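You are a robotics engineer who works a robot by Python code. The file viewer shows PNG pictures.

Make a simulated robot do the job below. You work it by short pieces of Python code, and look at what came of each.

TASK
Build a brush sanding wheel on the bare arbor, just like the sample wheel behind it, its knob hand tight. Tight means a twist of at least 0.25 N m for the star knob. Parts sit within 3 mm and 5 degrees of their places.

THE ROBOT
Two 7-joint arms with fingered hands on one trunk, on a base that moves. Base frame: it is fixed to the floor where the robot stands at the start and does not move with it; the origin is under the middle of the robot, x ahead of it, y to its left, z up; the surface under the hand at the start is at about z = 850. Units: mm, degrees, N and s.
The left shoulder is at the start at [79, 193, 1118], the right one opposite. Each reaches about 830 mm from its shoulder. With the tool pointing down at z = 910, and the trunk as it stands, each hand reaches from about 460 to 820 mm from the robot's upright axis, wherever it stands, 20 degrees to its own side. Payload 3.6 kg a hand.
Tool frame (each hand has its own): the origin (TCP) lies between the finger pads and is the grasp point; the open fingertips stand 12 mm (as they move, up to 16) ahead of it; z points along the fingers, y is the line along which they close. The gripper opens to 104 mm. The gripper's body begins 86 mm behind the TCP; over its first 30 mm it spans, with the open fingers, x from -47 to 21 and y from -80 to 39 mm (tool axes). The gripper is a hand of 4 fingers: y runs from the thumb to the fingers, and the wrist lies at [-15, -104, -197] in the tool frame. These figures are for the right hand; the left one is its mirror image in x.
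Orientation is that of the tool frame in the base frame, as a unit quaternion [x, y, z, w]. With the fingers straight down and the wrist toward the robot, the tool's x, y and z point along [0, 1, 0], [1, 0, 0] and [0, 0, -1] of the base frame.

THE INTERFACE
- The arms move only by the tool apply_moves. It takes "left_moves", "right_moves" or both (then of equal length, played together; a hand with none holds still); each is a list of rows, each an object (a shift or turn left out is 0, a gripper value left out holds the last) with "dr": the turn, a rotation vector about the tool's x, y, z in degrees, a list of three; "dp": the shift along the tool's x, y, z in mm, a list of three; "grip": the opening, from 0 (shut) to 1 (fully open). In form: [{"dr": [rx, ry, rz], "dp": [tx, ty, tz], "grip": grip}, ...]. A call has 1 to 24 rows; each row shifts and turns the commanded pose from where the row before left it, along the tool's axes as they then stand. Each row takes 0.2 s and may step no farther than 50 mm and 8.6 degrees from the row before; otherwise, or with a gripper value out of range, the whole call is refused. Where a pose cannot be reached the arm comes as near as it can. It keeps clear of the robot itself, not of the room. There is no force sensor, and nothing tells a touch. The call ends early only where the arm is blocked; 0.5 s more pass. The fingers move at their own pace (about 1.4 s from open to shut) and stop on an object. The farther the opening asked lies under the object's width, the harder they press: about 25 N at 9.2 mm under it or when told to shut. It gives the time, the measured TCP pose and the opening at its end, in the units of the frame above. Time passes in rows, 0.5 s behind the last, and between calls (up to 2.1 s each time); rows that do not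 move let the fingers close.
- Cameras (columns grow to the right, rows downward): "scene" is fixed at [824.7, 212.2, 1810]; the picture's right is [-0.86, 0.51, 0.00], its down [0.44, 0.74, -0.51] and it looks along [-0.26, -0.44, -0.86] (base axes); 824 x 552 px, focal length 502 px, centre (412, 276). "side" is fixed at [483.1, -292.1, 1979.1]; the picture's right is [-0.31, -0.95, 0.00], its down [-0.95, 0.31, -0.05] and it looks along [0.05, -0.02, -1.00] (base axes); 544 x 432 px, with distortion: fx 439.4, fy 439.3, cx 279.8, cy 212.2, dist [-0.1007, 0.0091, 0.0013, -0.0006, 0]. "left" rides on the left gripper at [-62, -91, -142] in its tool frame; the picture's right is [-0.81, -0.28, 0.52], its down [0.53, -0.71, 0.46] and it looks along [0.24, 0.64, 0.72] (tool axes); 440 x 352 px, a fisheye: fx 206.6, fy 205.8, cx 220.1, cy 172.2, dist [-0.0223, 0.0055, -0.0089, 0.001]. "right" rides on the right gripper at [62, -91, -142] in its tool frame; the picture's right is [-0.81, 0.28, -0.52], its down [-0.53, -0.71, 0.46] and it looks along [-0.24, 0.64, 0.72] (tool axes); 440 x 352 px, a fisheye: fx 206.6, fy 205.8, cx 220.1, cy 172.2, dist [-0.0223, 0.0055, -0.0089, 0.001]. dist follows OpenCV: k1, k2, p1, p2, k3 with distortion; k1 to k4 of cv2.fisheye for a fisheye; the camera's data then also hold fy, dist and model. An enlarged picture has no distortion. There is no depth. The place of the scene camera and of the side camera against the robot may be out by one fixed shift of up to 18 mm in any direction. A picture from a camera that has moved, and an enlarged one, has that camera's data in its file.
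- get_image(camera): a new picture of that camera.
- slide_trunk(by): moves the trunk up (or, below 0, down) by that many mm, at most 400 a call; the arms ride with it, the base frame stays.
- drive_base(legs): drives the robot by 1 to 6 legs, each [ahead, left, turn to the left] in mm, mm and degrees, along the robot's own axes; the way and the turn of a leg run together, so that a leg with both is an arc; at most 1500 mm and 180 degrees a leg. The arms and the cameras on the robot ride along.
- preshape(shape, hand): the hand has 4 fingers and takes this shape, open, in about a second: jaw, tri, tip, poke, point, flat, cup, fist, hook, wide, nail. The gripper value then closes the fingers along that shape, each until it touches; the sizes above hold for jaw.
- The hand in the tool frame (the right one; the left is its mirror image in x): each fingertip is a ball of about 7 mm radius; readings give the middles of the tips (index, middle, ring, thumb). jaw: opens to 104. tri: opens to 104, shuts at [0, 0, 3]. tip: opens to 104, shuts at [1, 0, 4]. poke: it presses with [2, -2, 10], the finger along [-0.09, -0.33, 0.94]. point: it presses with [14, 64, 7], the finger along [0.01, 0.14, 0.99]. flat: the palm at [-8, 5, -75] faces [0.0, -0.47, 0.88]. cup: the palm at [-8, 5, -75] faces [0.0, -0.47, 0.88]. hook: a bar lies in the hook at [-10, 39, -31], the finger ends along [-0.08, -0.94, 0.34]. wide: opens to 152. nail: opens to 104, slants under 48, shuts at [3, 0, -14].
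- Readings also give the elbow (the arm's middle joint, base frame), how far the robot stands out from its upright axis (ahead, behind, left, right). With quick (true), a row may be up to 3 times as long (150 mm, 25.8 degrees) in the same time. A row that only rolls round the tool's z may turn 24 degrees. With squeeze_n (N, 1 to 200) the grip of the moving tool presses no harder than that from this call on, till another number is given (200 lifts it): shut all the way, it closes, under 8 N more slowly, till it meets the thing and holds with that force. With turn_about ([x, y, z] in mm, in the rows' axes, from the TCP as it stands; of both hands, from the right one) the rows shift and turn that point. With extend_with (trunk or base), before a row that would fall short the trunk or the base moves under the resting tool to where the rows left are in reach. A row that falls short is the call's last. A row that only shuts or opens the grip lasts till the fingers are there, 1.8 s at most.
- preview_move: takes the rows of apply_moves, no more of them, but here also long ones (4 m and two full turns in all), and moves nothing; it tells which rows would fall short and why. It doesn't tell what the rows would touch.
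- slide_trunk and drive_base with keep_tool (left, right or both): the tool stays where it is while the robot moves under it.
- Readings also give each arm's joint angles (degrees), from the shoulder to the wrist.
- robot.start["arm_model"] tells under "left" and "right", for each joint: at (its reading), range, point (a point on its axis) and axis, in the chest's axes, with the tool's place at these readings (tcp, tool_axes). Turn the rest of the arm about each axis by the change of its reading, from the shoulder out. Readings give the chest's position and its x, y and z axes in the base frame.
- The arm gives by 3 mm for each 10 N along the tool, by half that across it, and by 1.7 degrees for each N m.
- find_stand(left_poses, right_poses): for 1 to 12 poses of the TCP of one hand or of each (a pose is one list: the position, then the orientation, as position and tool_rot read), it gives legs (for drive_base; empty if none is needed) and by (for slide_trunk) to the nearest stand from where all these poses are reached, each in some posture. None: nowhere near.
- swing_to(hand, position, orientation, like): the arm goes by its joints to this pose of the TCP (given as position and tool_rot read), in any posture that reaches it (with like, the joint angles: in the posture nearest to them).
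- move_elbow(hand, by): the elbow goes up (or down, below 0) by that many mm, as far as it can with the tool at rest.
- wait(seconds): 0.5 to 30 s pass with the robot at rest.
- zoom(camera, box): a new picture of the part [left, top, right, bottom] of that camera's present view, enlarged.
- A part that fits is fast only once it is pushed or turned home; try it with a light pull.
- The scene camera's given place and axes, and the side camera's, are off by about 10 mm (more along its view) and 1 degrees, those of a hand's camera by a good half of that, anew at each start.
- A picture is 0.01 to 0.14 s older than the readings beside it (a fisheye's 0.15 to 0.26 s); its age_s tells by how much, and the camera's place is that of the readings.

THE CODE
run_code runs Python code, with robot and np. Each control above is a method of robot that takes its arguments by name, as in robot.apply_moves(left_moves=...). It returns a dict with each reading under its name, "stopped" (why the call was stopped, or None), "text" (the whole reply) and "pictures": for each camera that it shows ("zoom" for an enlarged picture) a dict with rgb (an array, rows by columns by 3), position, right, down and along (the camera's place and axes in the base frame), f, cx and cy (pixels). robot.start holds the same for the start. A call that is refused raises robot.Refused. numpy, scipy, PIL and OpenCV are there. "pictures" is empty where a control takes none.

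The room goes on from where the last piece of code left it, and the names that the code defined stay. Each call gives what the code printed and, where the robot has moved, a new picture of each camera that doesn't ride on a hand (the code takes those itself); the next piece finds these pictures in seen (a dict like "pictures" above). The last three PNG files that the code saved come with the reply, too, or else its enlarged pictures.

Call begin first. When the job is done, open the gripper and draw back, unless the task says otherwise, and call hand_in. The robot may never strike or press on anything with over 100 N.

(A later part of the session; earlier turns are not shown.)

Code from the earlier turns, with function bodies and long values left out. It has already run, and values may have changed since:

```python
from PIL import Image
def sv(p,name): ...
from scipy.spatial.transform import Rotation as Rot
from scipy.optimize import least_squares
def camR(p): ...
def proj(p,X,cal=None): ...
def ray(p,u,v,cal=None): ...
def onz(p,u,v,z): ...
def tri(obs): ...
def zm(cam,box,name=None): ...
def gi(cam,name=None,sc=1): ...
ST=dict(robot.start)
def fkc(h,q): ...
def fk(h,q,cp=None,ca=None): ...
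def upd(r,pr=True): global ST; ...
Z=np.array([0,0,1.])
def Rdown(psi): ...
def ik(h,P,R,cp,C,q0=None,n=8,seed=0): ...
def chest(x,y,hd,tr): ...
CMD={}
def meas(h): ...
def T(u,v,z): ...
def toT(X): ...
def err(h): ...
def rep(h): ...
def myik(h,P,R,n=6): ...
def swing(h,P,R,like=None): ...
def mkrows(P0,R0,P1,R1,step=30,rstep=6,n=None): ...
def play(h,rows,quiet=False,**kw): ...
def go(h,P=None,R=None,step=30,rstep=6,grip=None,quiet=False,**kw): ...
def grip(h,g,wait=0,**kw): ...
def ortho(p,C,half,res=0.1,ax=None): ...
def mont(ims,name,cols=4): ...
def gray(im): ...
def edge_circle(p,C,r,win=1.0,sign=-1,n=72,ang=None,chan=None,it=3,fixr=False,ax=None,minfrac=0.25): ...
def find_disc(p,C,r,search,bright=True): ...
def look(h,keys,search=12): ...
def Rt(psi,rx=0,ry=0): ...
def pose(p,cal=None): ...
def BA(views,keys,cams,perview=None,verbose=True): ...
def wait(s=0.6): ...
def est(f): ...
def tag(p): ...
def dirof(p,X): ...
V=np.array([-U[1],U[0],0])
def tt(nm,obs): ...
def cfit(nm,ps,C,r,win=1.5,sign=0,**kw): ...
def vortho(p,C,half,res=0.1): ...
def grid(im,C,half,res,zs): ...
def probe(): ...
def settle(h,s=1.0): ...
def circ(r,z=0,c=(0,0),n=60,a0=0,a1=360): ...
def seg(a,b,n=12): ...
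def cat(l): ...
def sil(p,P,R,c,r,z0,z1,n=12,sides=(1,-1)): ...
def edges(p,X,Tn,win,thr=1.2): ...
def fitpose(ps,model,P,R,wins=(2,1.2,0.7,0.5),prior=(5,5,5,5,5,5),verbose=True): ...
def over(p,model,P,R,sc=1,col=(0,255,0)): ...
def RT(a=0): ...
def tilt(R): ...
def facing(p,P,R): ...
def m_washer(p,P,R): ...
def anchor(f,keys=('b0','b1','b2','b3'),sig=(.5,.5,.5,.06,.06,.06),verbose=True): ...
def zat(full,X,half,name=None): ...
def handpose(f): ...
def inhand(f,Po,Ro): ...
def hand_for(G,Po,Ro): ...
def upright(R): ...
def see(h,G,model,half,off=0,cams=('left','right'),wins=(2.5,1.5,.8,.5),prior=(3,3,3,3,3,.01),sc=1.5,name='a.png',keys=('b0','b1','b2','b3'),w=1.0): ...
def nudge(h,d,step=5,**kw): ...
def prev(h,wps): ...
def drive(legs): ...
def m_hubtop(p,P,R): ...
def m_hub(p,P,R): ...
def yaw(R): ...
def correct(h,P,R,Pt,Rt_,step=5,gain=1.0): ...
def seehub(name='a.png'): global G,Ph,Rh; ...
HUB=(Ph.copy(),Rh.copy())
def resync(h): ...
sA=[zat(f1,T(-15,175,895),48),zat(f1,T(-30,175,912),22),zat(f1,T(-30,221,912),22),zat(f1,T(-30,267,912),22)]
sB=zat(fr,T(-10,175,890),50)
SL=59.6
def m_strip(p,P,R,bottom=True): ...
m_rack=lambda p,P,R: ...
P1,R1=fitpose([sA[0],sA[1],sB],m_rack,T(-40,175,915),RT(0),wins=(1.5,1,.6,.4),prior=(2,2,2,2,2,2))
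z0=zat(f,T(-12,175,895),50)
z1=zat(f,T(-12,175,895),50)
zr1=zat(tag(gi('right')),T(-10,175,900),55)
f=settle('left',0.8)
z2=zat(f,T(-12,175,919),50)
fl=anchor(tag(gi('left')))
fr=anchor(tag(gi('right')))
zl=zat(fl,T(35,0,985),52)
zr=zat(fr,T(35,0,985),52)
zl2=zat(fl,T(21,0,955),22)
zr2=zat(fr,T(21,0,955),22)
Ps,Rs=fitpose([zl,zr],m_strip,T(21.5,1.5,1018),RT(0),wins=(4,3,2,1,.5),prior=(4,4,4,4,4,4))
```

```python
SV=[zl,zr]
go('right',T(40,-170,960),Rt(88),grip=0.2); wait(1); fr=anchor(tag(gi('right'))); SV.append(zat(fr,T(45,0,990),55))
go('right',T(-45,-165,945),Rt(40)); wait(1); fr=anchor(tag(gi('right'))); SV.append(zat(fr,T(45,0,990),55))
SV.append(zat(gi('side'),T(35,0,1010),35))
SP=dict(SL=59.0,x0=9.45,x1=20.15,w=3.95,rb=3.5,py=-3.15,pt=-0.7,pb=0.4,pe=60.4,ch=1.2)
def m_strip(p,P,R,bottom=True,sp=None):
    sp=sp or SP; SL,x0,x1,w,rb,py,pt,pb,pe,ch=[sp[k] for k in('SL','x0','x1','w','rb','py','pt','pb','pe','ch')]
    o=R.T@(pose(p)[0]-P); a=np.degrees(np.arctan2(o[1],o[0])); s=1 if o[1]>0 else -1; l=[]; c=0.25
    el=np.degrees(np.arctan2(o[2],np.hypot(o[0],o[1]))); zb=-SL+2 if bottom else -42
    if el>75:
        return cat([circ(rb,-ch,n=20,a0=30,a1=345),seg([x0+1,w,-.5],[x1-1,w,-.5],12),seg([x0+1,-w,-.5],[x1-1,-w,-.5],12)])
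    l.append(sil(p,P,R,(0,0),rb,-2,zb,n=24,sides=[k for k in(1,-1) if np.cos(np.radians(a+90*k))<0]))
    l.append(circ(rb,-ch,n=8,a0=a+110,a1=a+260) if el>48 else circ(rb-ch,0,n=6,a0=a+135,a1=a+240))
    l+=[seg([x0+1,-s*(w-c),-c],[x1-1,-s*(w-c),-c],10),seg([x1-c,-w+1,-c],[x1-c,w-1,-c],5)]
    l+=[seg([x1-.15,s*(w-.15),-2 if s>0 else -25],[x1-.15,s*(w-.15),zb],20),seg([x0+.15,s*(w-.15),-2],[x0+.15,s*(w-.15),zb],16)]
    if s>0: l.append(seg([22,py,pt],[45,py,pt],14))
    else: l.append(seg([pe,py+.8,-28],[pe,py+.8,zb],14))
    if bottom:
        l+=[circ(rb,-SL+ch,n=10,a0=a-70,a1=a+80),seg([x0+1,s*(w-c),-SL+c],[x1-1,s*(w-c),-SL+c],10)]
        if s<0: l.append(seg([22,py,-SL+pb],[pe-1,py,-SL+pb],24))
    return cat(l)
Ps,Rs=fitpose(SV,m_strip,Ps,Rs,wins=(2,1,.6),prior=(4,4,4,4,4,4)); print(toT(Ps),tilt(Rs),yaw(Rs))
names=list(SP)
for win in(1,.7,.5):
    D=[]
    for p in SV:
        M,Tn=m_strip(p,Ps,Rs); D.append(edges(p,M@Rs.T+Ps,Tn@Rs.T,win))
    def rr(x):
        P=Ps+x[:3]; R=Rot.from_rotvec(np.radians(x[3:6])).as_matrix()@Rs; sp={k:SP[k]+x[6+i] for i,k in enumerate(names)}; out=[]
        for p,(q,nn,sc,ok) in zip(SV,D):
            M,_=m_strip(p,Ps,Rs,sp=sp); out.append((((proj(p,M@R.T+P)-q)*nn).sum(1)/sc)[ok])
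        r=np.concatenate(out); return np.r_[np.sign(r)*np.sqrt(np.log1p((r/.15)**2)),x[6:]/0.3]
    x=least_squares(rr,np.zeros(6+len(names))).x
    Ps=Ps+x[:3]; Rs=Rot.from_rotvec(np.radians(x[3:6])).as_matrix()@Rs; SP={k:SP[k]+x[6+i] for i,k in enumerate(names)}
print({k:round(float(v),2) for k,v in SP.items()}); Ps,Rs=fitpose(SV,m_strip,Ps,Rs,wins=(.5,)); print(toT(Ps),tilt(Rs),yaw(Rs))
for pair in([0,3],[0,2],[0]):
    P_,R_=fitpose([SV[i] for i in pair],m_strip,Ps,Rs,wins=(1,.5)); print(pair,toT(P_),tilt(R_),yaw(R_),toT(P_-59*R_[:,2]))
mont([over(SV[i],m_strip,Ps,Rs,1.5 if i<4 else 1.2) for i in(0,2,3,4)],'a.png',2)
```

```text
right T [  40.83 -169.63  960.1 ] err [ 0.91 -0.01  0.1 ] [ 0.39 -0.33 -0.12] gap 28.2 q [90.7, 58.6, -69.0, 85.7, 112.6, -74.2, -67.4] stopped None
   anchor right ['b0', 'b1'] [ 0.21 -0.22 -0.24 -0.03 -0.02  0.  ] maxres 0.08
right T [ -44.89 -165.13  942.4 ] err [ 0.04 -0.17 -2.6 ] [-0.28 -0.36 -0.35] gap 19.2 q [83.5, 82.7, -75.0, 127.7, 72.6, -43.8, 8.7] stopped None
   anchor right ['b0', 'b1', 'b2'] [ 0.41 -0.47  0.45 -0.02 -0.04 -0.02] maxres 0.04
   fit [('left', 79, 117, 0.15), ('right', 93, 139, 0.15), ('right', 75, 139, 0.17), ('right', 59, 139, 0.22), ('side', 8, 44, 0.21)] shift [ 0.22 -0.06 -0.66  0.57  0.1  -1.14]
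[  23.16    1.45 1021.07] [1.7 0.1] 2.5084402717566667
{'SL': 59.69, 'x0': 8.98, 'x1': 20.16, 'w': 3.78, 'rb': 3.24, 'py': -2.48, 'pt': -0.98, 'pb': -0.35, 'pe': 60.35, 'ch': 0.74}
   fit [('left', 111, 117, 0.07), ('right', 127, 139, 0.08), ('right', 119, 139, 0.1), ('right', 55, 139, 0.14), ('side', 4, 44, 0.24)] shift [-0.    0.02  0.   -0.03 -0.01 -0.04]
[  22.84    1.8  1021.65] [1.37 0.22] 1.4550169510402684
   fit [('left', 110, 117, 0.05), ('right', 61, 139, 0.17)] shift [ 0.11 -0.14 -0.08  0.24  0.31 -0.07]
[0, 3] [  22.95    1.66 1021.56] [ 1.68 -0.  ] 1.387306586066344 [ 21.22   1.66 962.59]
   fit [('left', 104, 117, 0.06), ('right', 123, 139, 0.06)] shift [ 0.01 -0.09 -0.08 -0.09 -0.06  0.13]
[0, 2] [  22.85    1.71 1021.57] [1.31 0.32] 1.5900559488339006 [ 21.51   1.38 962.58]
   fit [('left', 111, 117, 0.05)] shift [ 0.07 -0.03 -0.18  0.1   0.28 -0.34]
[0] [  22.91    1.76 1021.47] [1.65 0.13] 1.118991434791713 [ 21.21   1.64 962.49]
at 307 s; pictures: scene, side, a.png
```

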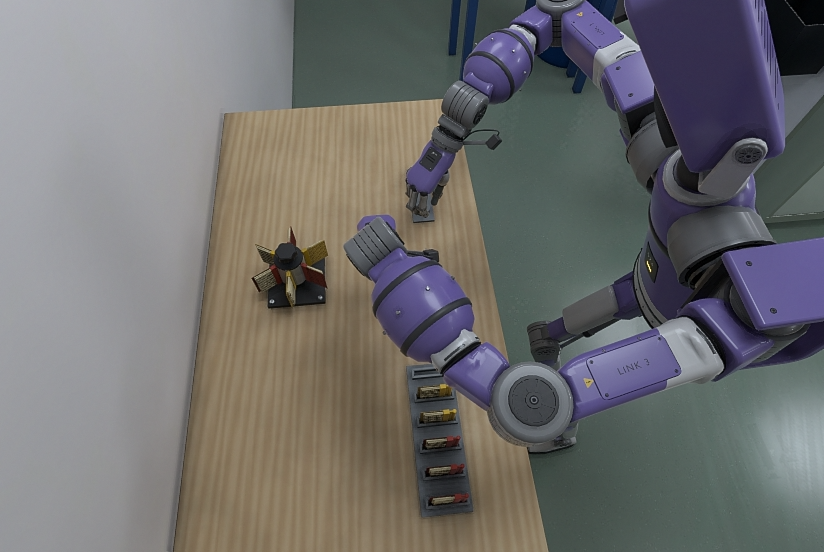

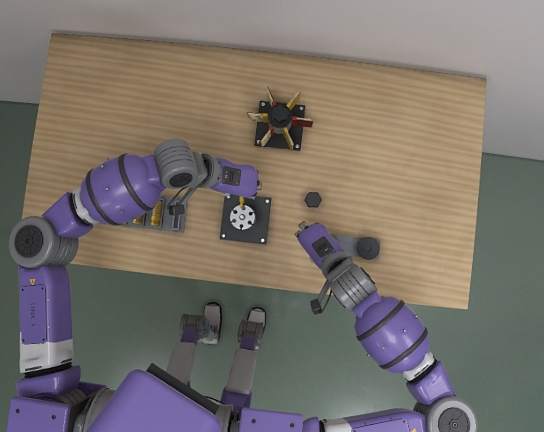

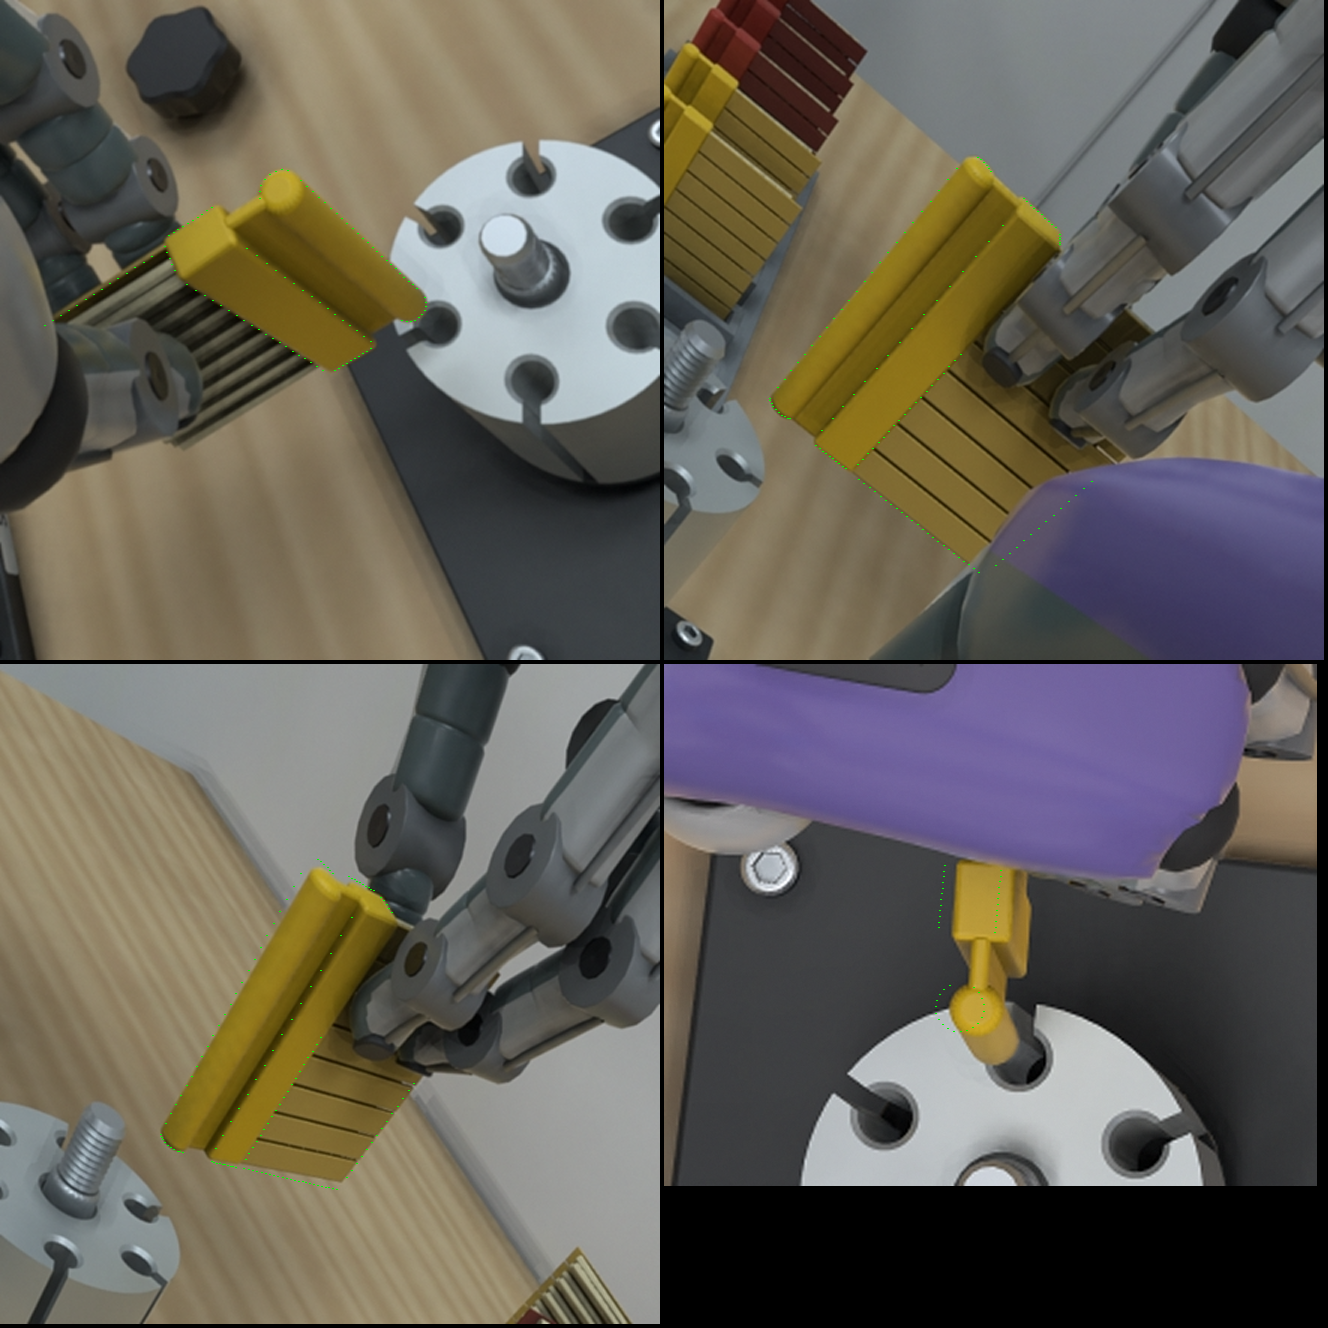

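```python
def parfit(SV,Ps,Rs,SP,wins=(1,.7,.5),sig=0.3):
    names=list(SP)
    for win in wins:
        D=[]
        for p in SV:
            M,Tn=m_strip(p,Ps,Rs,sp=SP); D.append(edges(p,M@Rs.T+Ps,Tn@Rs.T,win))
        def rr(x):
            P=Ps+x[:3]; R=Rot.from_rotvec(np.radians(x[3:6])).as_matrix()@Rs; sp={k:SP[k]+x[6+i] for i,k in enumerate(names)}; out=[]
            for p,(q,nn,sc,ok) in zip(SV,D):
                M,_=m_strip(p,Ps,Rs,sp=sp); out.append((((proj(p,M@R.T+P)-q)*nn).sum(1)/sc)[ok])
            r=np.concatenate(out); return np.r_[np.sign(r)*np.sqrt(np.log1p((r/.15)**2)),x[6:]/sig]
        x=least_squares(rr,np.zeros(6+len(names))).x
        Ps=Ps+x[:3]; Rs=Rot.from_rotvec(np.radians(x[3:6])).as_matrix()@Rs; SP={k:SP[k]+x[6+i] for i,k in enumerate(names)}
    return Ps,Rs,SP
fl=anchor(tag(gi('left'))); fr=anchor(tag(gi('right'))); print(toT(handpose(fl)[0]),toT(handpose(zl)[0]))
SV=[zat(fl,T(35,0,990),50),zat(fr,T(45,0,990),50),zat(gi('side'),T(20,0,980),40)]
SP=dict(SL=59.0,x0=9.3,x1=20.15,w=3.9,rb=3.45,py=-3.1,pt=-0.7,pb=0.4,pe=60.4,ch=1.0)
Ps,Rs=fitpose(SV,m_strip,Ps-2*V,Rs,wins=(3,2,1,.6),prior=(4,4,4,4,4,4)); print(toT(Ps),tilt(Rs),yaw(Rs))
Ps,Rs,SP=parfit(SV,Ps,Rs,SP); print({k:round(float(v),2) for k,v in SP.items()}); Ps,Rs=fitpose(SV,m_strip,Ps,Rs,wins=(.5,)); print(toT(Ps),tilt(Rs),yaw(Rs))
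zh=[zat(fl,T(0,0,945),36),zat(fr,T(0,0,945),36),SV[2]]
for z in zh:
    P_,R_=fitpose([z],m_hubtop,*HUB,wins=(1,.5),prior=(1,1,.01,.01,.01,2)); print(toT(P_),yaw(R_))
mont([over(SV[i],m_strip,Ps,Rs,1.5 if i<2 else 1.2) for i in(0,1,2)],'a.png',2)
```

```text
anchor left ['b1', 'b2', 'b3'] [-0.1  -0.27  0.65 -0.03  0.02  0.01] maxres 0.14
   anchor right ['b0', 'b1', 'b2'] [ 0.4  -0.47  0.45 -0.02 -0.04 -0.02] maxres 0.05
[  57.75    0.06 1009.5 ] [  57.83    0.06 1008.86]
   fit [('left', 76, 117, 0.17), ('right', 88, 139, 0.16), ('side', 37, 44, 0.09)] shift [-0.11 -0.17 -0.57  2.89 -0.33  1.34]
[  22.72   -0.37 1021.08] [ 1.14 -2.68] 2.7906798707049374
{'SL': 59.62, 'x0': 8.61, 'x1': 19.87, 'w': 3.83, 'rb': 3.5, 'py': -3.38, 'pt': -1.52, 'pb': 0.33, 'pe': 61.27, 'ch': 0.79}
   fit [('left', 103, 117, 0.03), ('right', 135, 139, 0.03), ('side', 41, 44, 0.06)] shift [ 0.    0.01  0.01 -0.01  0.01 -0.  ]
[  22.73   -0.48 1021.45] [ 0.82 -2.84] 3.1256622814718273
   fit [('left', 144, 156, 0.05)] shift [-0.31 -0.11  0.   -0.    0.    0.09]
[ -0.46   0.03 945.57] 0.11769315114376339
   fit [('right', 143, 156, 0.03)] shift [-0.21  0.01  0.    0.   -0.    0.13]
[ -0.36   0.15 945.56] 0.1552687487786134
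   fit [('side', 126, 156, 0.03)] shift [0.2  0.15 0.   0.   0.   0.01]
[  0.05   0.3  945.56] 0.03547954001675746
at 307 s; pictures: a.png
```

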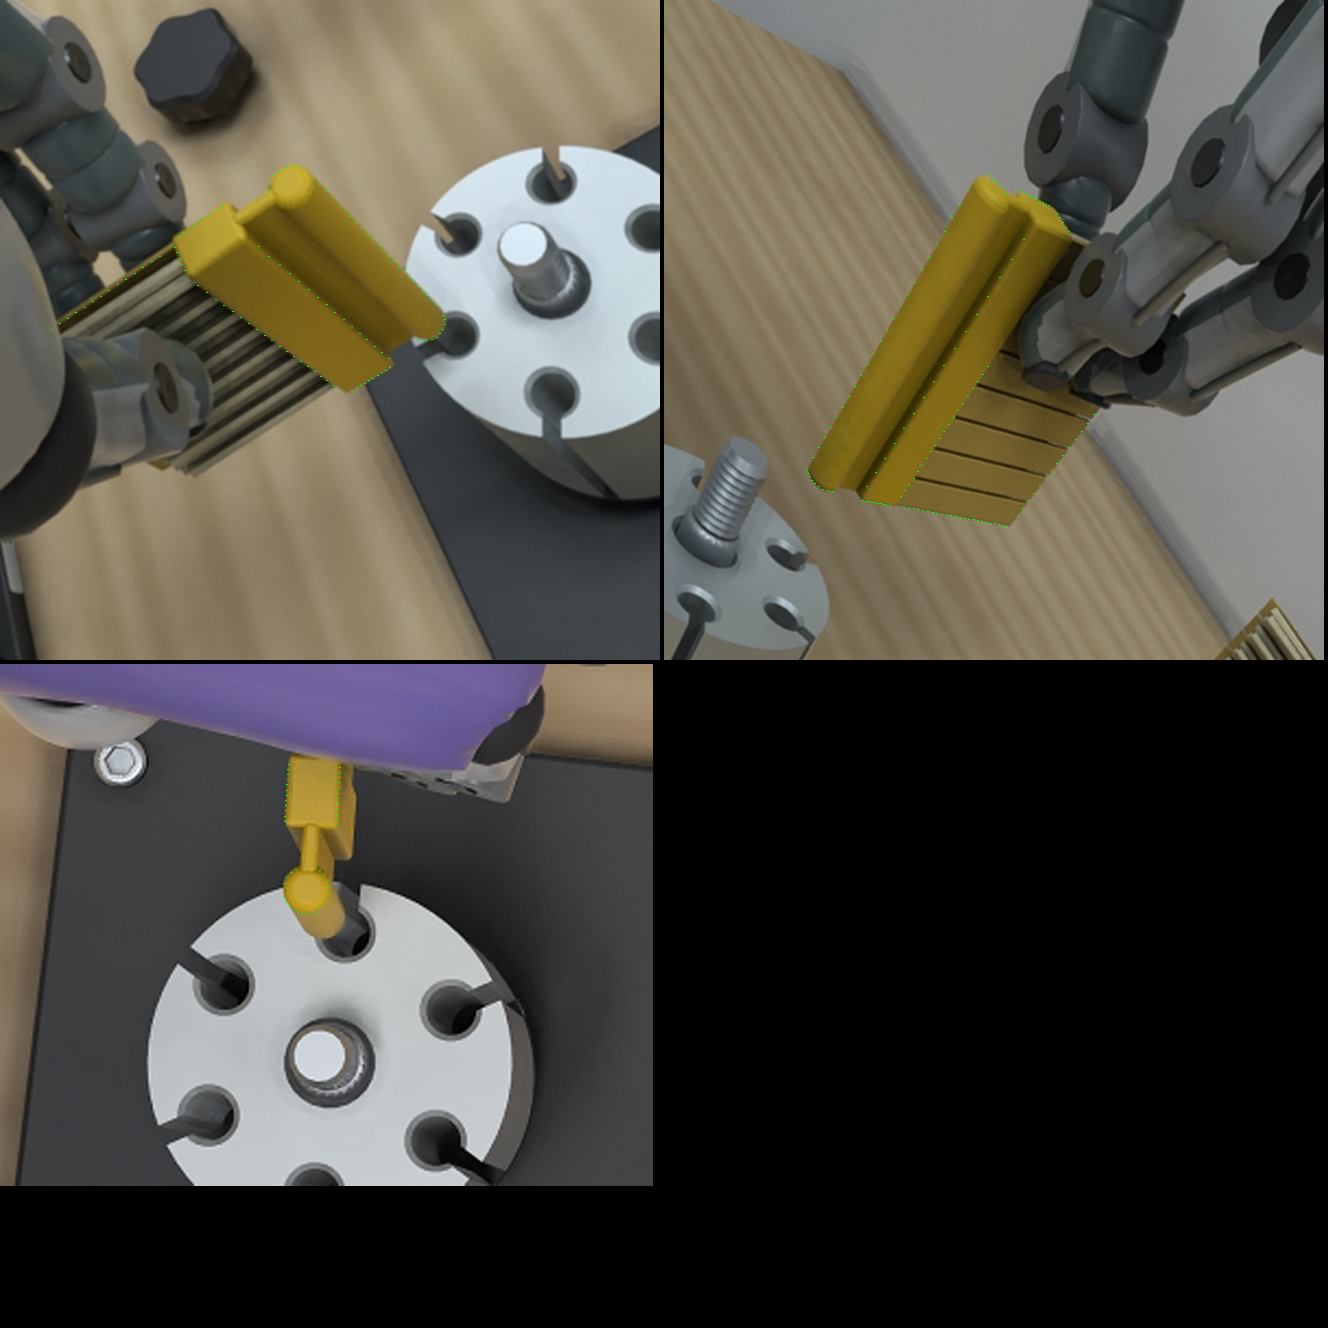

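```python
HYAW=0.0; HZ=945.56
def seehubs(fs,guess=None,verbose=False):
    global HYAW
    R0=RT(HYAW if guess is None else guess); Ps_=[]; ys=[]; zs=[]
    for f in fs:
        z=zat(f,T(0,0,HZ),38); zs.append(z)
        P_,R_=fitpose([z],m_hubtop,T(-0.1,0.1,HZ),R0,wins=(2,1,.5),prior=(1,1,.01,.01,.01,4),verbose=verbose); Ps_.append(P_); ys.append(yaw(R_))
    Pm=np.mean(Ps_,0); HYAW=float(np.median(ys))
    for f,P_ in zip(fs,Ps_): f['dv']=f.get('dv',np.zeros(6))+np.r_[Pm-P_,0,0,0]
    if np.ptp(ys)>0.7 or np.ptp(Ps_,axis=0).max()>1.0: print('   hub views differ',[toT(p) for p in Ps_],ys)
    return Pm,RT(HYAW),zs
def seestrip(w=1.0,wins=(2.5,1.5,.8,.5),name='a.png',verbose=False):
    global Ps,Rs,GS,HUB
    if w: wait(w)
    fs=[anchor(tag(gi('left')),('b1','b2','b3'),verbose=False),anchor(tag(gi('right')),('b0','b1','b2'),verbose=False),gi('side')]
    Pm,Rm,zh=seehubs(fs); HUB=(Pm,Rm)
    Ph_,Rh_=handpose(fs[0]); P0=Ph_+Rh_@GS[0]; R0=Rh_@GS[1]
    zs=[zat(fs[0],P0+R0@[13,0,-30],50),zat(fs[1],P0+R0@[23,0,-30],50),zat(fs[2],P0+R0@[0,0,-20],40)]
    def mod(p,P,R):
        M,Tn=m_strip(p,P,R); W=M@R.T+P
        hid=(W[:,2]<HZ+1.0)&(np.linalg.norm((W-Pm)[:,:2],axis=1)<30)
        return M[~hid],Tn[~hid]
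    Ps,Rs=fitpose(zs,mod,P0,R0,wins=wins,prior=(3,3,3,3,3,3),verbose=verbose); GS=inhand(fs[0],Ps,Rs)
    inl=[]
    for z in zs:
        M,Tn=mod(z,Ps,Rs); q,nn,sc,ok=edges(z,M@Rs.T+Ps,Tn@Rs.T,.5); r=((proj(z,M@Rs.T+Ps)-q)*nn).sum(1)/sc; inl.append(round(float((ok&(np.abs(r)<.25)).mean()),2))
    zb=max(Ps[2]-59.6,HZ) ; B=Ps-Rs[:,2]*(Ps[2]-zb)/Rs[2,2]; e=Rm.T@(B-Pm)-[21,0,0]
    print(f"t{ST['t']} hub yaw {HYAW:.2f} | strip top z {Ps[2]:.2f} bottom over hub {Ps[2]-59.6-HZ:.2f} bead-hole {e[:2]} tilt {tilt(Rs)} dyaw {yaw(Rs)-HYAW:.2f} | G {GS[0]} gap {ST['left_finger_gap']} inl {inl} hand-cmd {toT(Ph_)-toT(CMD['left'][0])}")
    mont([over(z,mod,Ps,Rs,1.2) for z in zs],name,3)
    return e[:2],inl
GS=inhand(fl,Ps,Rs)
for i in range(4): seestrip(2.0); print(ST['left_fingertips'])
```

```text
t309.5 hub yaw 0.08 | strip top z 1021.26 bottom over hub 16.10 bead-hole [1.32 2.2 ] tilt [ 0.72 -2.79] dyaw 3.05 | G [-35.11   0.38 -12.39] gap 2.0 inl [0.97, 1.0, 0.95] hand-cmd [-0.11  0.03  0.86]
[[-9.3, 7.0, 4.0], [10.3, 6.0, 5.0], [25.0, -3.7, -65.9], [0.4, -10.2, 3.1]]
t311.5 hub yaw 0.08 | strip top z 1021.46 bottom over hub 16.30 bead-hole [1.15 3.29] tilt [ 1.01 -2.69] dyaw 1.84 | G [-35.    -0.46 -11.97] gap 1.5 inl [0.97, 1.0, 0.95] hand-cmd [-0.13  0.26  1.48]
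[[-8.7, 6.1, 3.7], [10.3, 6.0, 5.0], [25.0, -3.7, -65.9], [-0.7, -11.7, 3.4]]
t313.5 hub yaw 0.07 | strip top z 1021.51 bottom over hub 16.35 bead-hole [1.08 3.35] tilt [ 1.03 -2.73] dyaw 1.81 | G [-35.03  -0.53 -12.14] gap 1.5 inl [0.96, 0.99, 0.95] hand-cmd [-0.11  0.17  1.36]
[[-8.7, 6.1, 3.7], [10.3, 6.0, 5.0], [25.0, -3.7, -65.9], [-0.7, -11.7, 3.4]]
t315.5 hub yaw 0.07 | strip top z 1021.51 bottom over hub 16.35 bead-hole [1.11 3.22] tilt [ 1.05 -2.63] dyaw 1.75 | G [-35.02  -0.51 -12.03] gap 1.5 inl [0.95, 0.99, 0.95] hand-cmd [-0.11  0.17  1.45]
[[-8.7, 6.1, 3.7], [10.3, 6.0, 5.0], [25.0, -3.7, -65.9], [-0.7, -11.7, 3.4]]
at 315 s; pictures: scene, side, a.png
```

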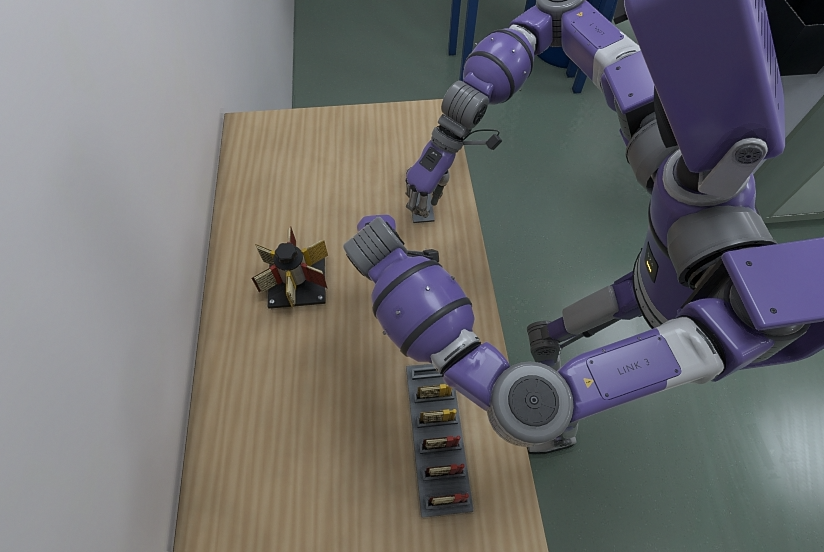

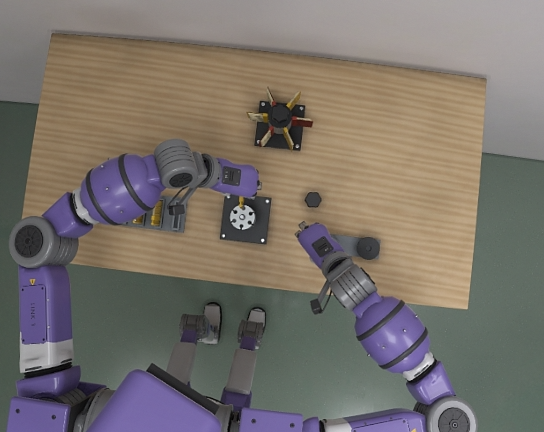

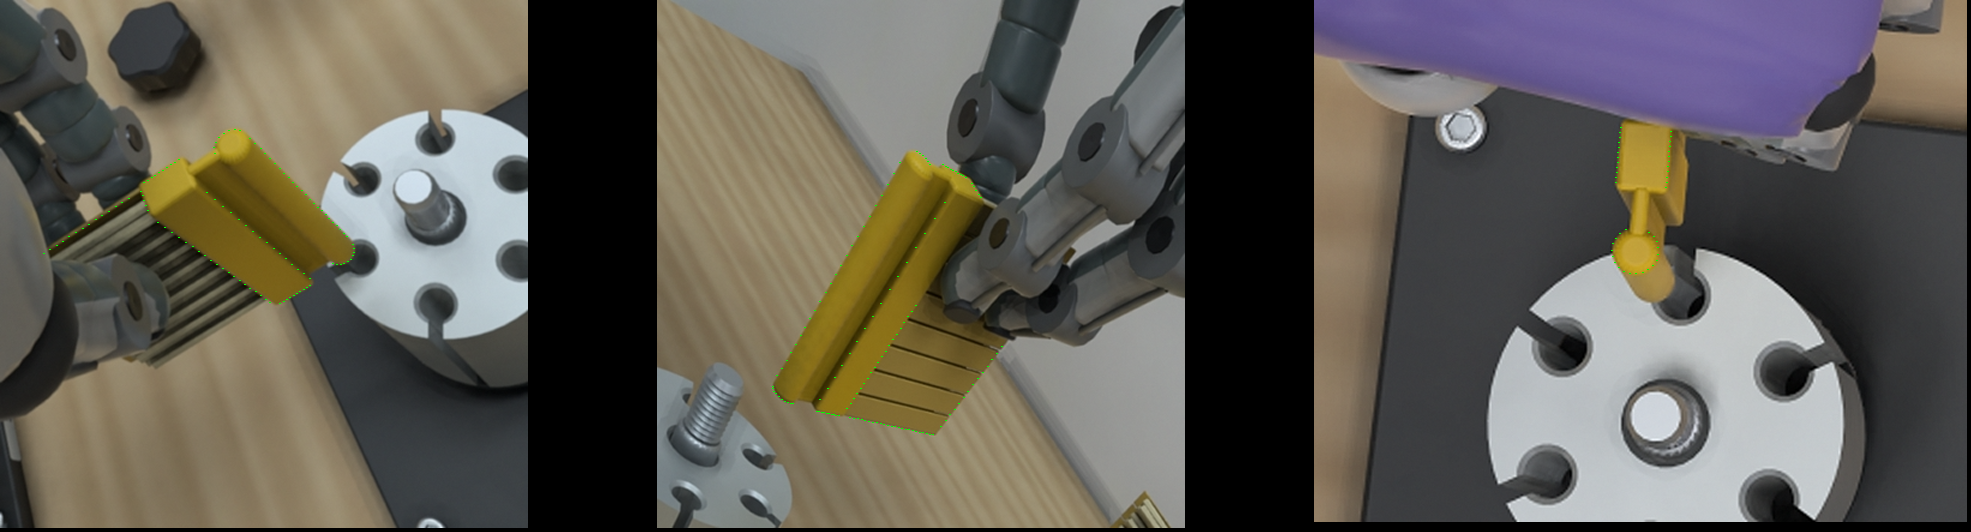

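```python
def aim(hgt,gain=1.0,step=3,rad=21.1):
    Pm,Rm=HUB; correct('left',Ps,Rs,Pm+Rm@[rad,0,0]+(59.6+hgt)*Z,Rm,step=step,gain=gain)
aim(7); e,inl=seestrip(0.8)
aim(2.0); e,inl=seestrip(0.8)
for k in range(3):
    if np.abs(e).max()<0.35: break
    aim(1.5); e,inl=seestrip(0.8)
```

```text
t317.5 hub yaw 0.06 | strip top z 1011.19 bottom over hub 6.03 bead-hole [-0.19  0.46] tilt [ 0.08 -0.23] dyaw 0.08 | G [-35.03  -0.53 -12.11] gap 1.5 inl [0.93, 0.99, 0.89] hand-cmd [-0.35  0.49  0.36]
t319.1 hub yaw 0.04 | strip top z 1006.87 bottom over hub 1.71 bead-hole [-0.14 -0.43] tilt [ 0.06 -0.11] dyaw 0.02 | G [-34.94  -0.4  -11.87] gap 1.5 inl [0.92, 0.98, 0.86] hand-cmd [-0.65  0.17  0.27]
t320.2 hub yaw 0.06 | strip top z 1006.77 bottom over hub 1.61 bead-hole [-0.16 -0.9 ] tilt [0.08 0.29] dyaw 0.03 | G [-34.9   -0.37 -11.93] gap 1.5 inl [0.97, 0.93, 0.93] hand-cmd [-0.82 -0.38  0.29]
t321.5 hub yaw 0.08 | strip top z 1006.79 bottom over hub 1.63 bead-hole [-0.06  0.63] tilt [ 0.06 -0.18] dyaw -0.05 | G [-34.91  -0.42 -11.84] gap 1.5 inl [0.92, 0.99, 0.91] hand-cmd [-0.99 -0.05  0.51]
t322.6 hub yaw 0.08 | strip top z 1006.84 bottom over hub 1.68 bead-hole [-0.08  0.68] tilt [ 0.04 -0.23] dyaw 0.03 | G [-34.95  -0.41 -11.92] gap 1.5 inl [0.91, 0.99, 0.95] hand-cmd [-1.11  0.41  0.56]
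at 323 s; pictures: scene, side, a.png
```

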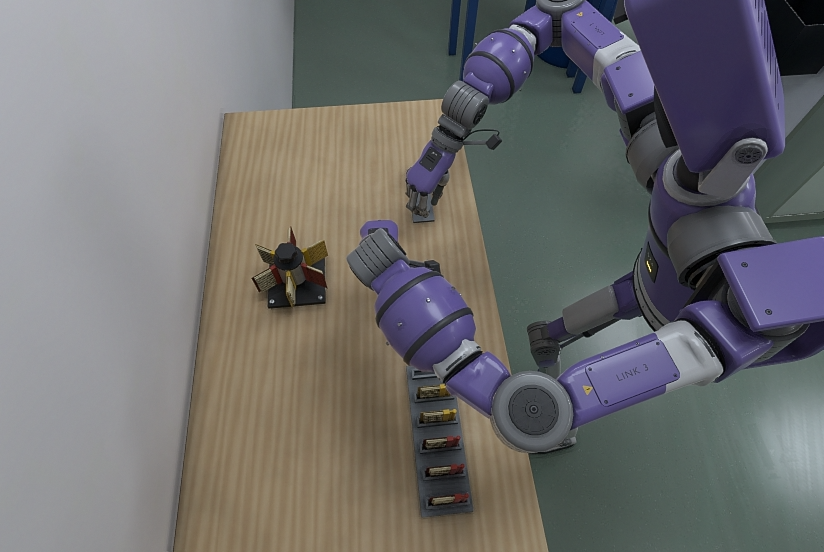

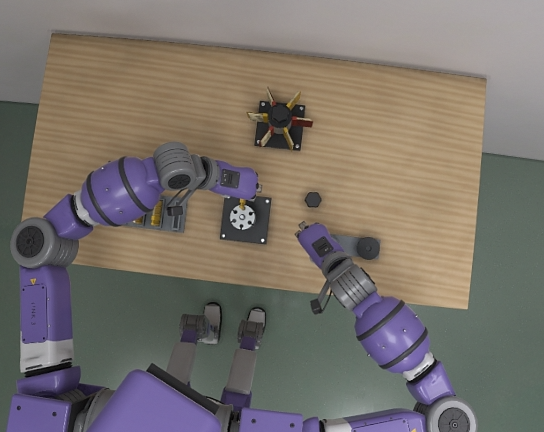

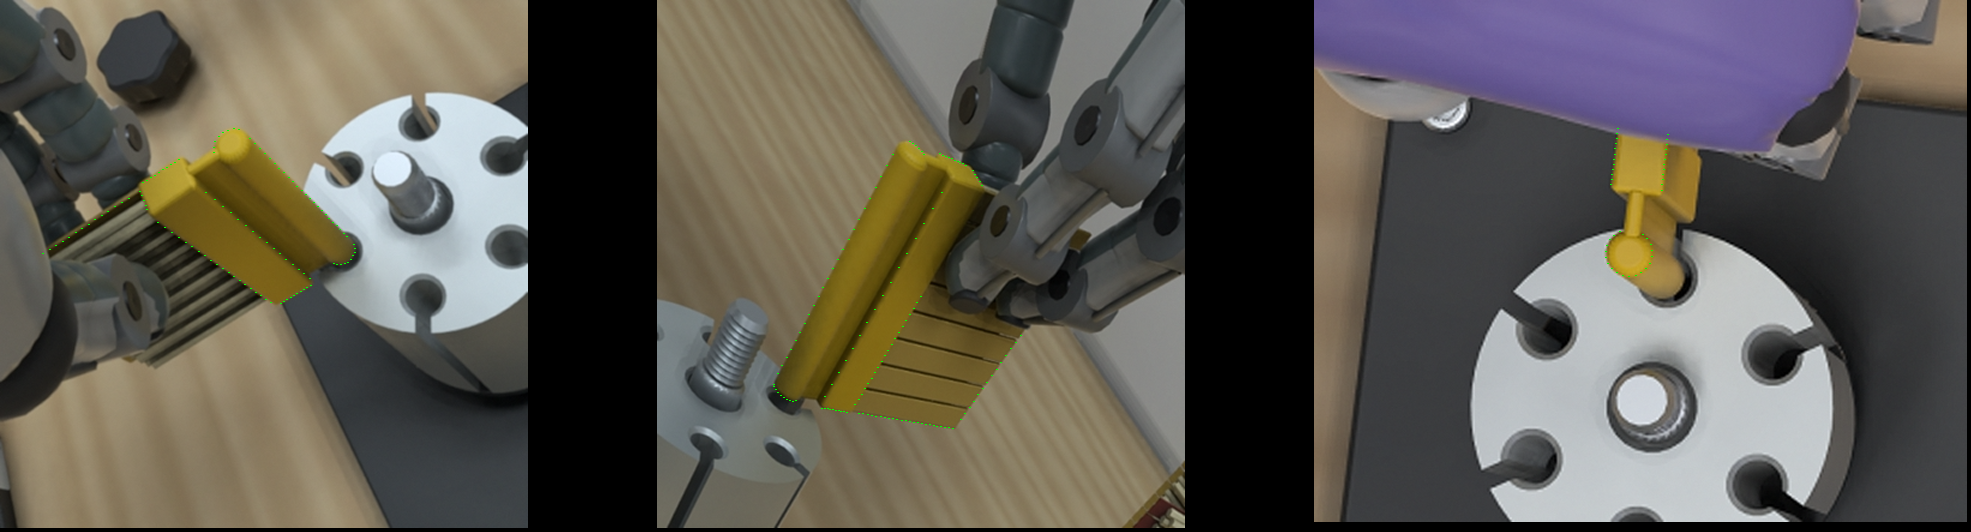

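```python
nudge('left',[0.1,0,-1.3]); e,inl=seestrip(0.8)
if np.abs(e).max()<0.5:
    nudge('left',[0,-e[1]*.5,-2.5],step=1.3); e,inl=seestrip(0.8)
    if Ps[2]-59.6-HZ<-1.2:
        nudge('left',[0,0,-5],step=1.7); e,inl=seestrip(0.8)
```

```text
t323.8 hub yaw 0.08 | strip top z 1005.72 bottom over hub 0.56 bead-hole [-0.03  0.57] tilt [ 0.05 -0.14] dyaw -0.01 | G [-34.9   -0.42 -11.82] gap 1.5 inl [0.91, 0.96, 0.93] hand-cmd [-1.2   0.44  0.83]
at 324 s; pictures: scene, side, a.png
```

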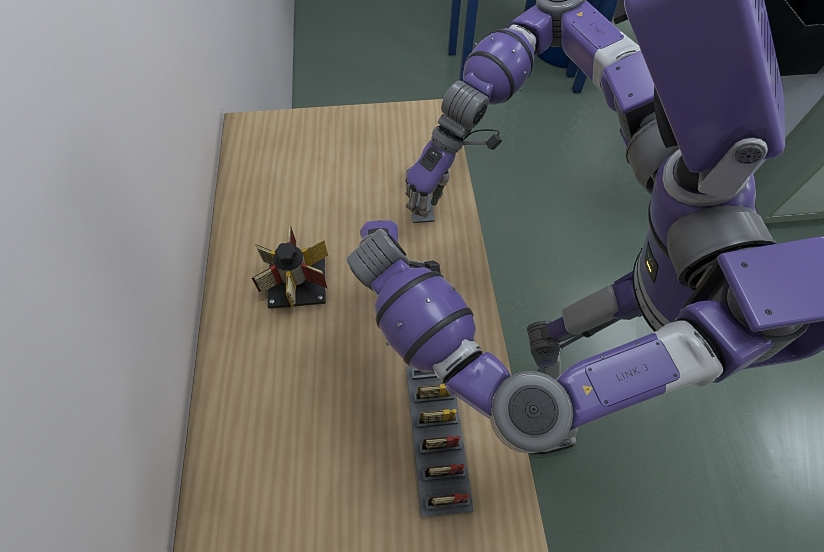

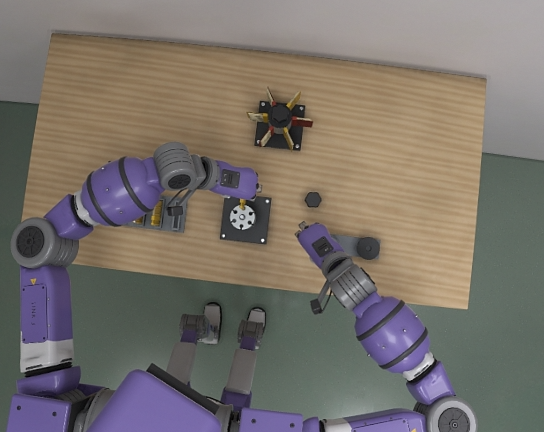

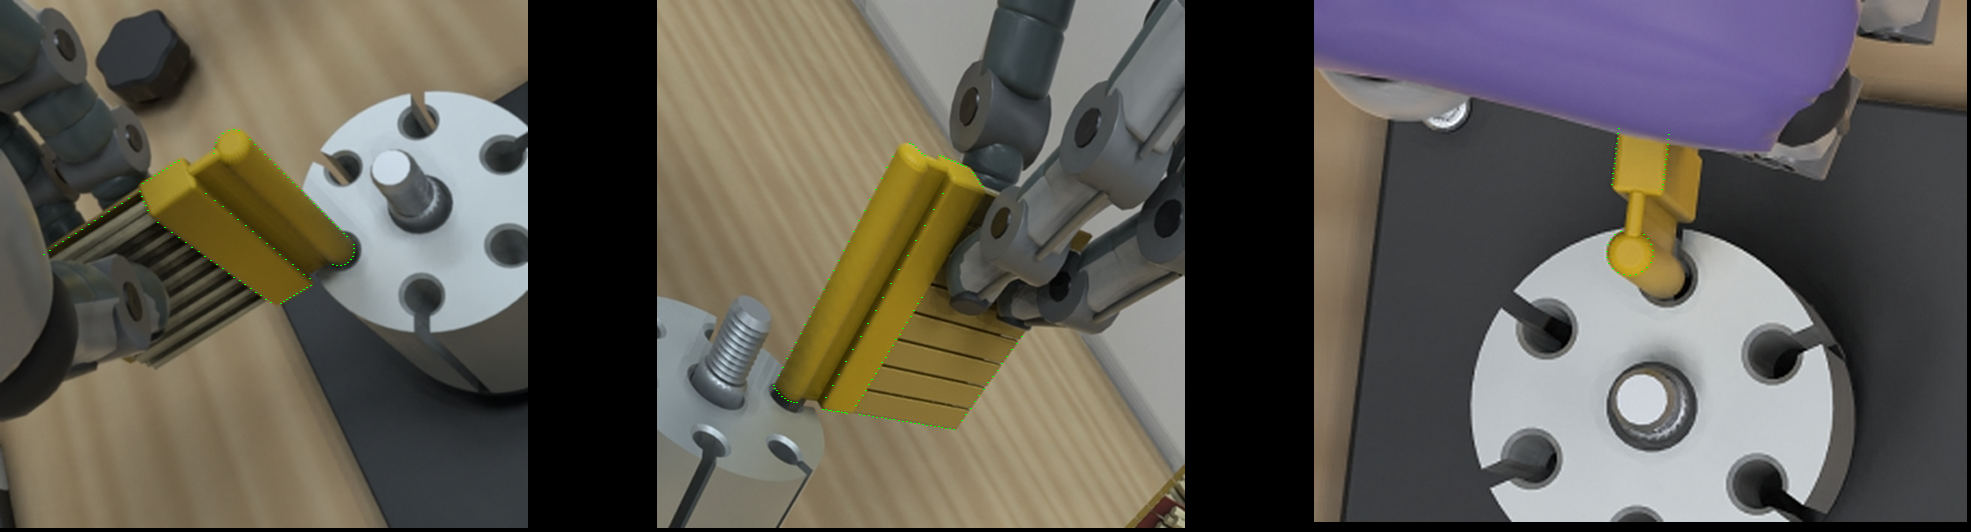

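```python
nudge('left',[0,-0.55,-0.8]); e,inl=seestrip(0.8)
if np.abs(e).max()<0.5:
    nudge('left',[0,0,-2.5],step=1.3); e,inl=seestrip(0.8)
    if Ps[2]-59.6-HZ<-1.5:
        nudge('left',[0,0,-5],step=1.7); e,inl=seestrip(0.8)
```

```text
t325.2 hub yaw 0.08 | strip top z 1004.98 bottom over hub -0.18 bead-hole [ 0.18 -0.06] tilt [1.08 0.28] dyaw -0.20 | G [-34.67  -1.18 -12.2 ] gap 0.8 inl [0.9, 1.0, 0.84] hand-cmd [-0.13  0.02  0.51]
t326.7 hub yaw 0.03 | strip top z 1002.88 bottom over hub -2.28 bead-hole [0.26 0.06] tilt [1.08 0.26] dyaw -0.12 | G [-34.72  -1.28 -12.41] gap 0.8 inl [0.89, 0.98, 0.84] hand-cmd [-0.06  0.04  0.7 ]
t328.4 hub yaw 0.14 | strip top z 998.06 bottom over hub -7.10 bead-hole [0.24 0.47] tilt [1.24 0.68] dyaw 0.16 | G [-34.8   -1.35 -12.77] gap 0.8 inl [0.91, 0.93, 0.93] hand-cmd [0.11 0.82 0.51]
at 328 s; pictures: scene, side, a.png
```

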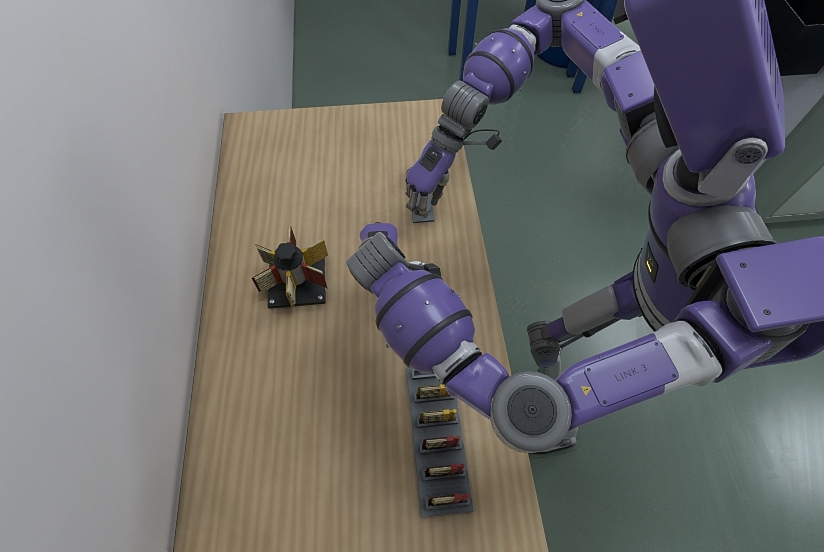

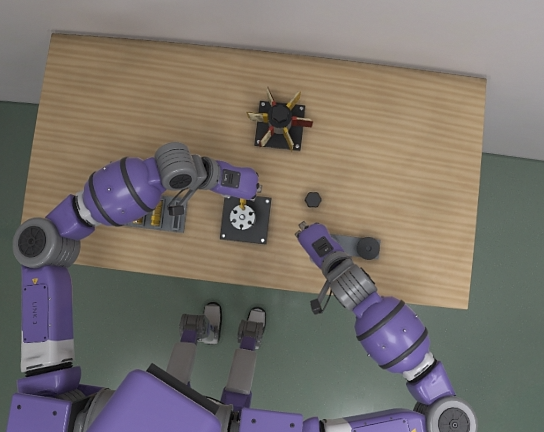

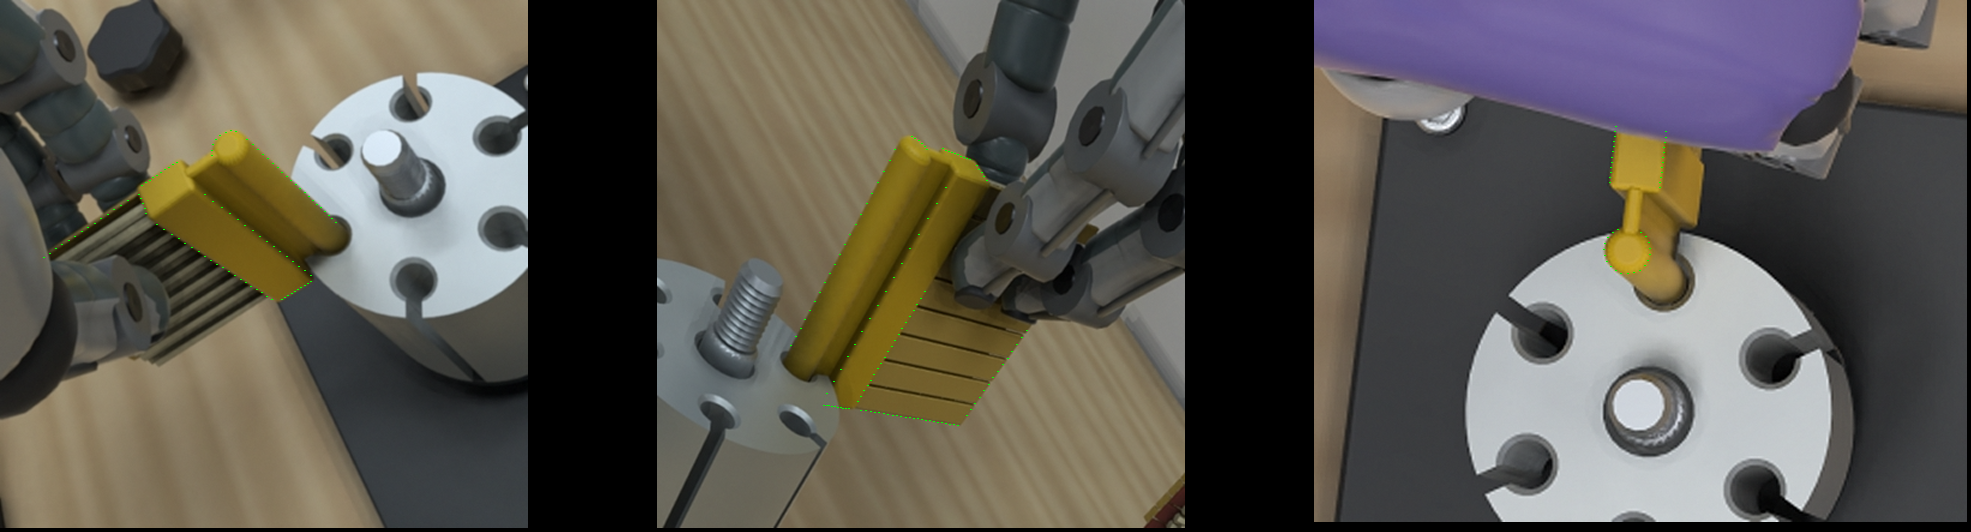

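```python
def hidden(p,W,Pm):
    o=pose(p)[0]; d=o-W; d/=np.linalg.norm(d,axis=1)[:,None]; hid=np.zeros(len(W),bool)
    for s in np.arange(0,90,1.5):
        Q=W+s*d; hid|=(Q[:,2]<HZ+0.7)&(np.linalg.norm((Q-Pm)[:,:2],axis=1)<29.4)
    return hid
def seestrip(w=0.8,wins=(2.5,1.5,.8,.5),name='a.png',verbose=False,guess=None):
    global Ps,Rs,GS,HUB
    if w: wait(w)
    fs=[anchor(tag(gi('left')),('b1','b2','b3'),verbose=False),anchor(tag(gi('right')),('b0','b1','b2'),verbose=False),gi('side')]
    Pm,Rm,zh=seehubs(fs,guess); HUB=(Pm,Rm)
    Ph_,Rh_=handpose(fs[0]); P0=Ph_+Rh_@GS[0]; R0=Rh_@GS[1]
    zs=[zat(fs[0],P0+R0@[13,0,-30],50),zat(fs[1],P0+R0@[23,0,-30],50),zat(fs[2],P0+R0@[0,0,-20],40)]
    def mod(p,P,R):
        M,Tn=m_strip(p,P,R); hid=hidden(p,M@R.T+P,Pm); return M[~hid],Tn[~hid]
    Ps,Rs=fitpose(zs,mod,P0,R0,wins=wins,prior=(3,3,3,3,3,3),verbose=verbose); GS=inhand(fs[0],Ps,Rs)
    inl=[]
    for z in zs:
        M,Tn=mod(z,Ps,Rs); q,nn,sc,ok=edges(z,M@Rs.T+Ps,Tn@Rs.T,.5); r=((proj(z,M@Rs.T+Ps)-q)*nn).sum(1)/sc; inl.append(round(float((ok&(np.abs(r)<.25)).mean()),2))
    zb=max(Ps[2]-59.6,HZ) ; B=Ps-Rs[:,2]*(Ps[2]-zb)/Rs[2,2]; e=Rm.T@(B-Pm)-[21,0,0]
    print(f"t{ST['t']} hub {HYAW:.2f} | over {Ps[2]-59.6-HZ:.2f} e {e[:2]} tilt {tilt(Rs)} dyaw {yaw(Rs)-HYAW:.2f} | G {GS[0]} gap {ST['left_finger_gap']} inl {inl} h-c {toT(Ph_)-toT(CMD['left'][0])}")
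    mont([over(z,mod,Ps,Rs,1.2) for z in zs],name,3)
    return e[:2],inl
def slide(hs):
    for hg in hs:
        aim(hg,gain=0.7,step=3); e,inl=seestrip()
        if Ps[2]-59.6-HZ-hg>2.0 or min(inl[:2])<0.5: print('check!'); return False
    return True
slide([-14,-28,-44,-57.5])
```

```text
t330.2 hub 0.16 | over -15.67 e [-0.34 -0.14] tilt [-1.22 -1.84] dyaw 1.56 | G [-35.5    0.55 -11.74] gap 0.8 inl [0.93, 0.99, 0.84] h-c [-0.64  1.03 -0.03]
t332.3 hub 0.12 | over -26.98 e [ 0.3  -0.31] tilt [ 0.4  -0.48] dyaw 0.92 | G [-35.24   0.87 -12.26] gap 0.5 inl [0.95, 0.99, 0.86] h-c [-0.18  0.79  0.51]
t334.8 hub -0.40 | over -45.00 e [0.61 0.12] tilt [-0.04  0.08] dyaw 0.96 | G [-35.21   0.88 -12.13] gap 0.8 inl [0.94, 1.0, 0.89] h-c [ 0.64  0.71 -0.43]
t336.8 hub -0.68 | over -57.24 e [-0.31  0.15] tilt [-0.39  0.46] dyaw 0.30 | G [-35.14   0.69 -11.74] gap 1.9 inl [0.76, 0.97, 0.89] h-c [0.   0.53 0.26]
at 337 s; pictures: scene, side, a.png
```

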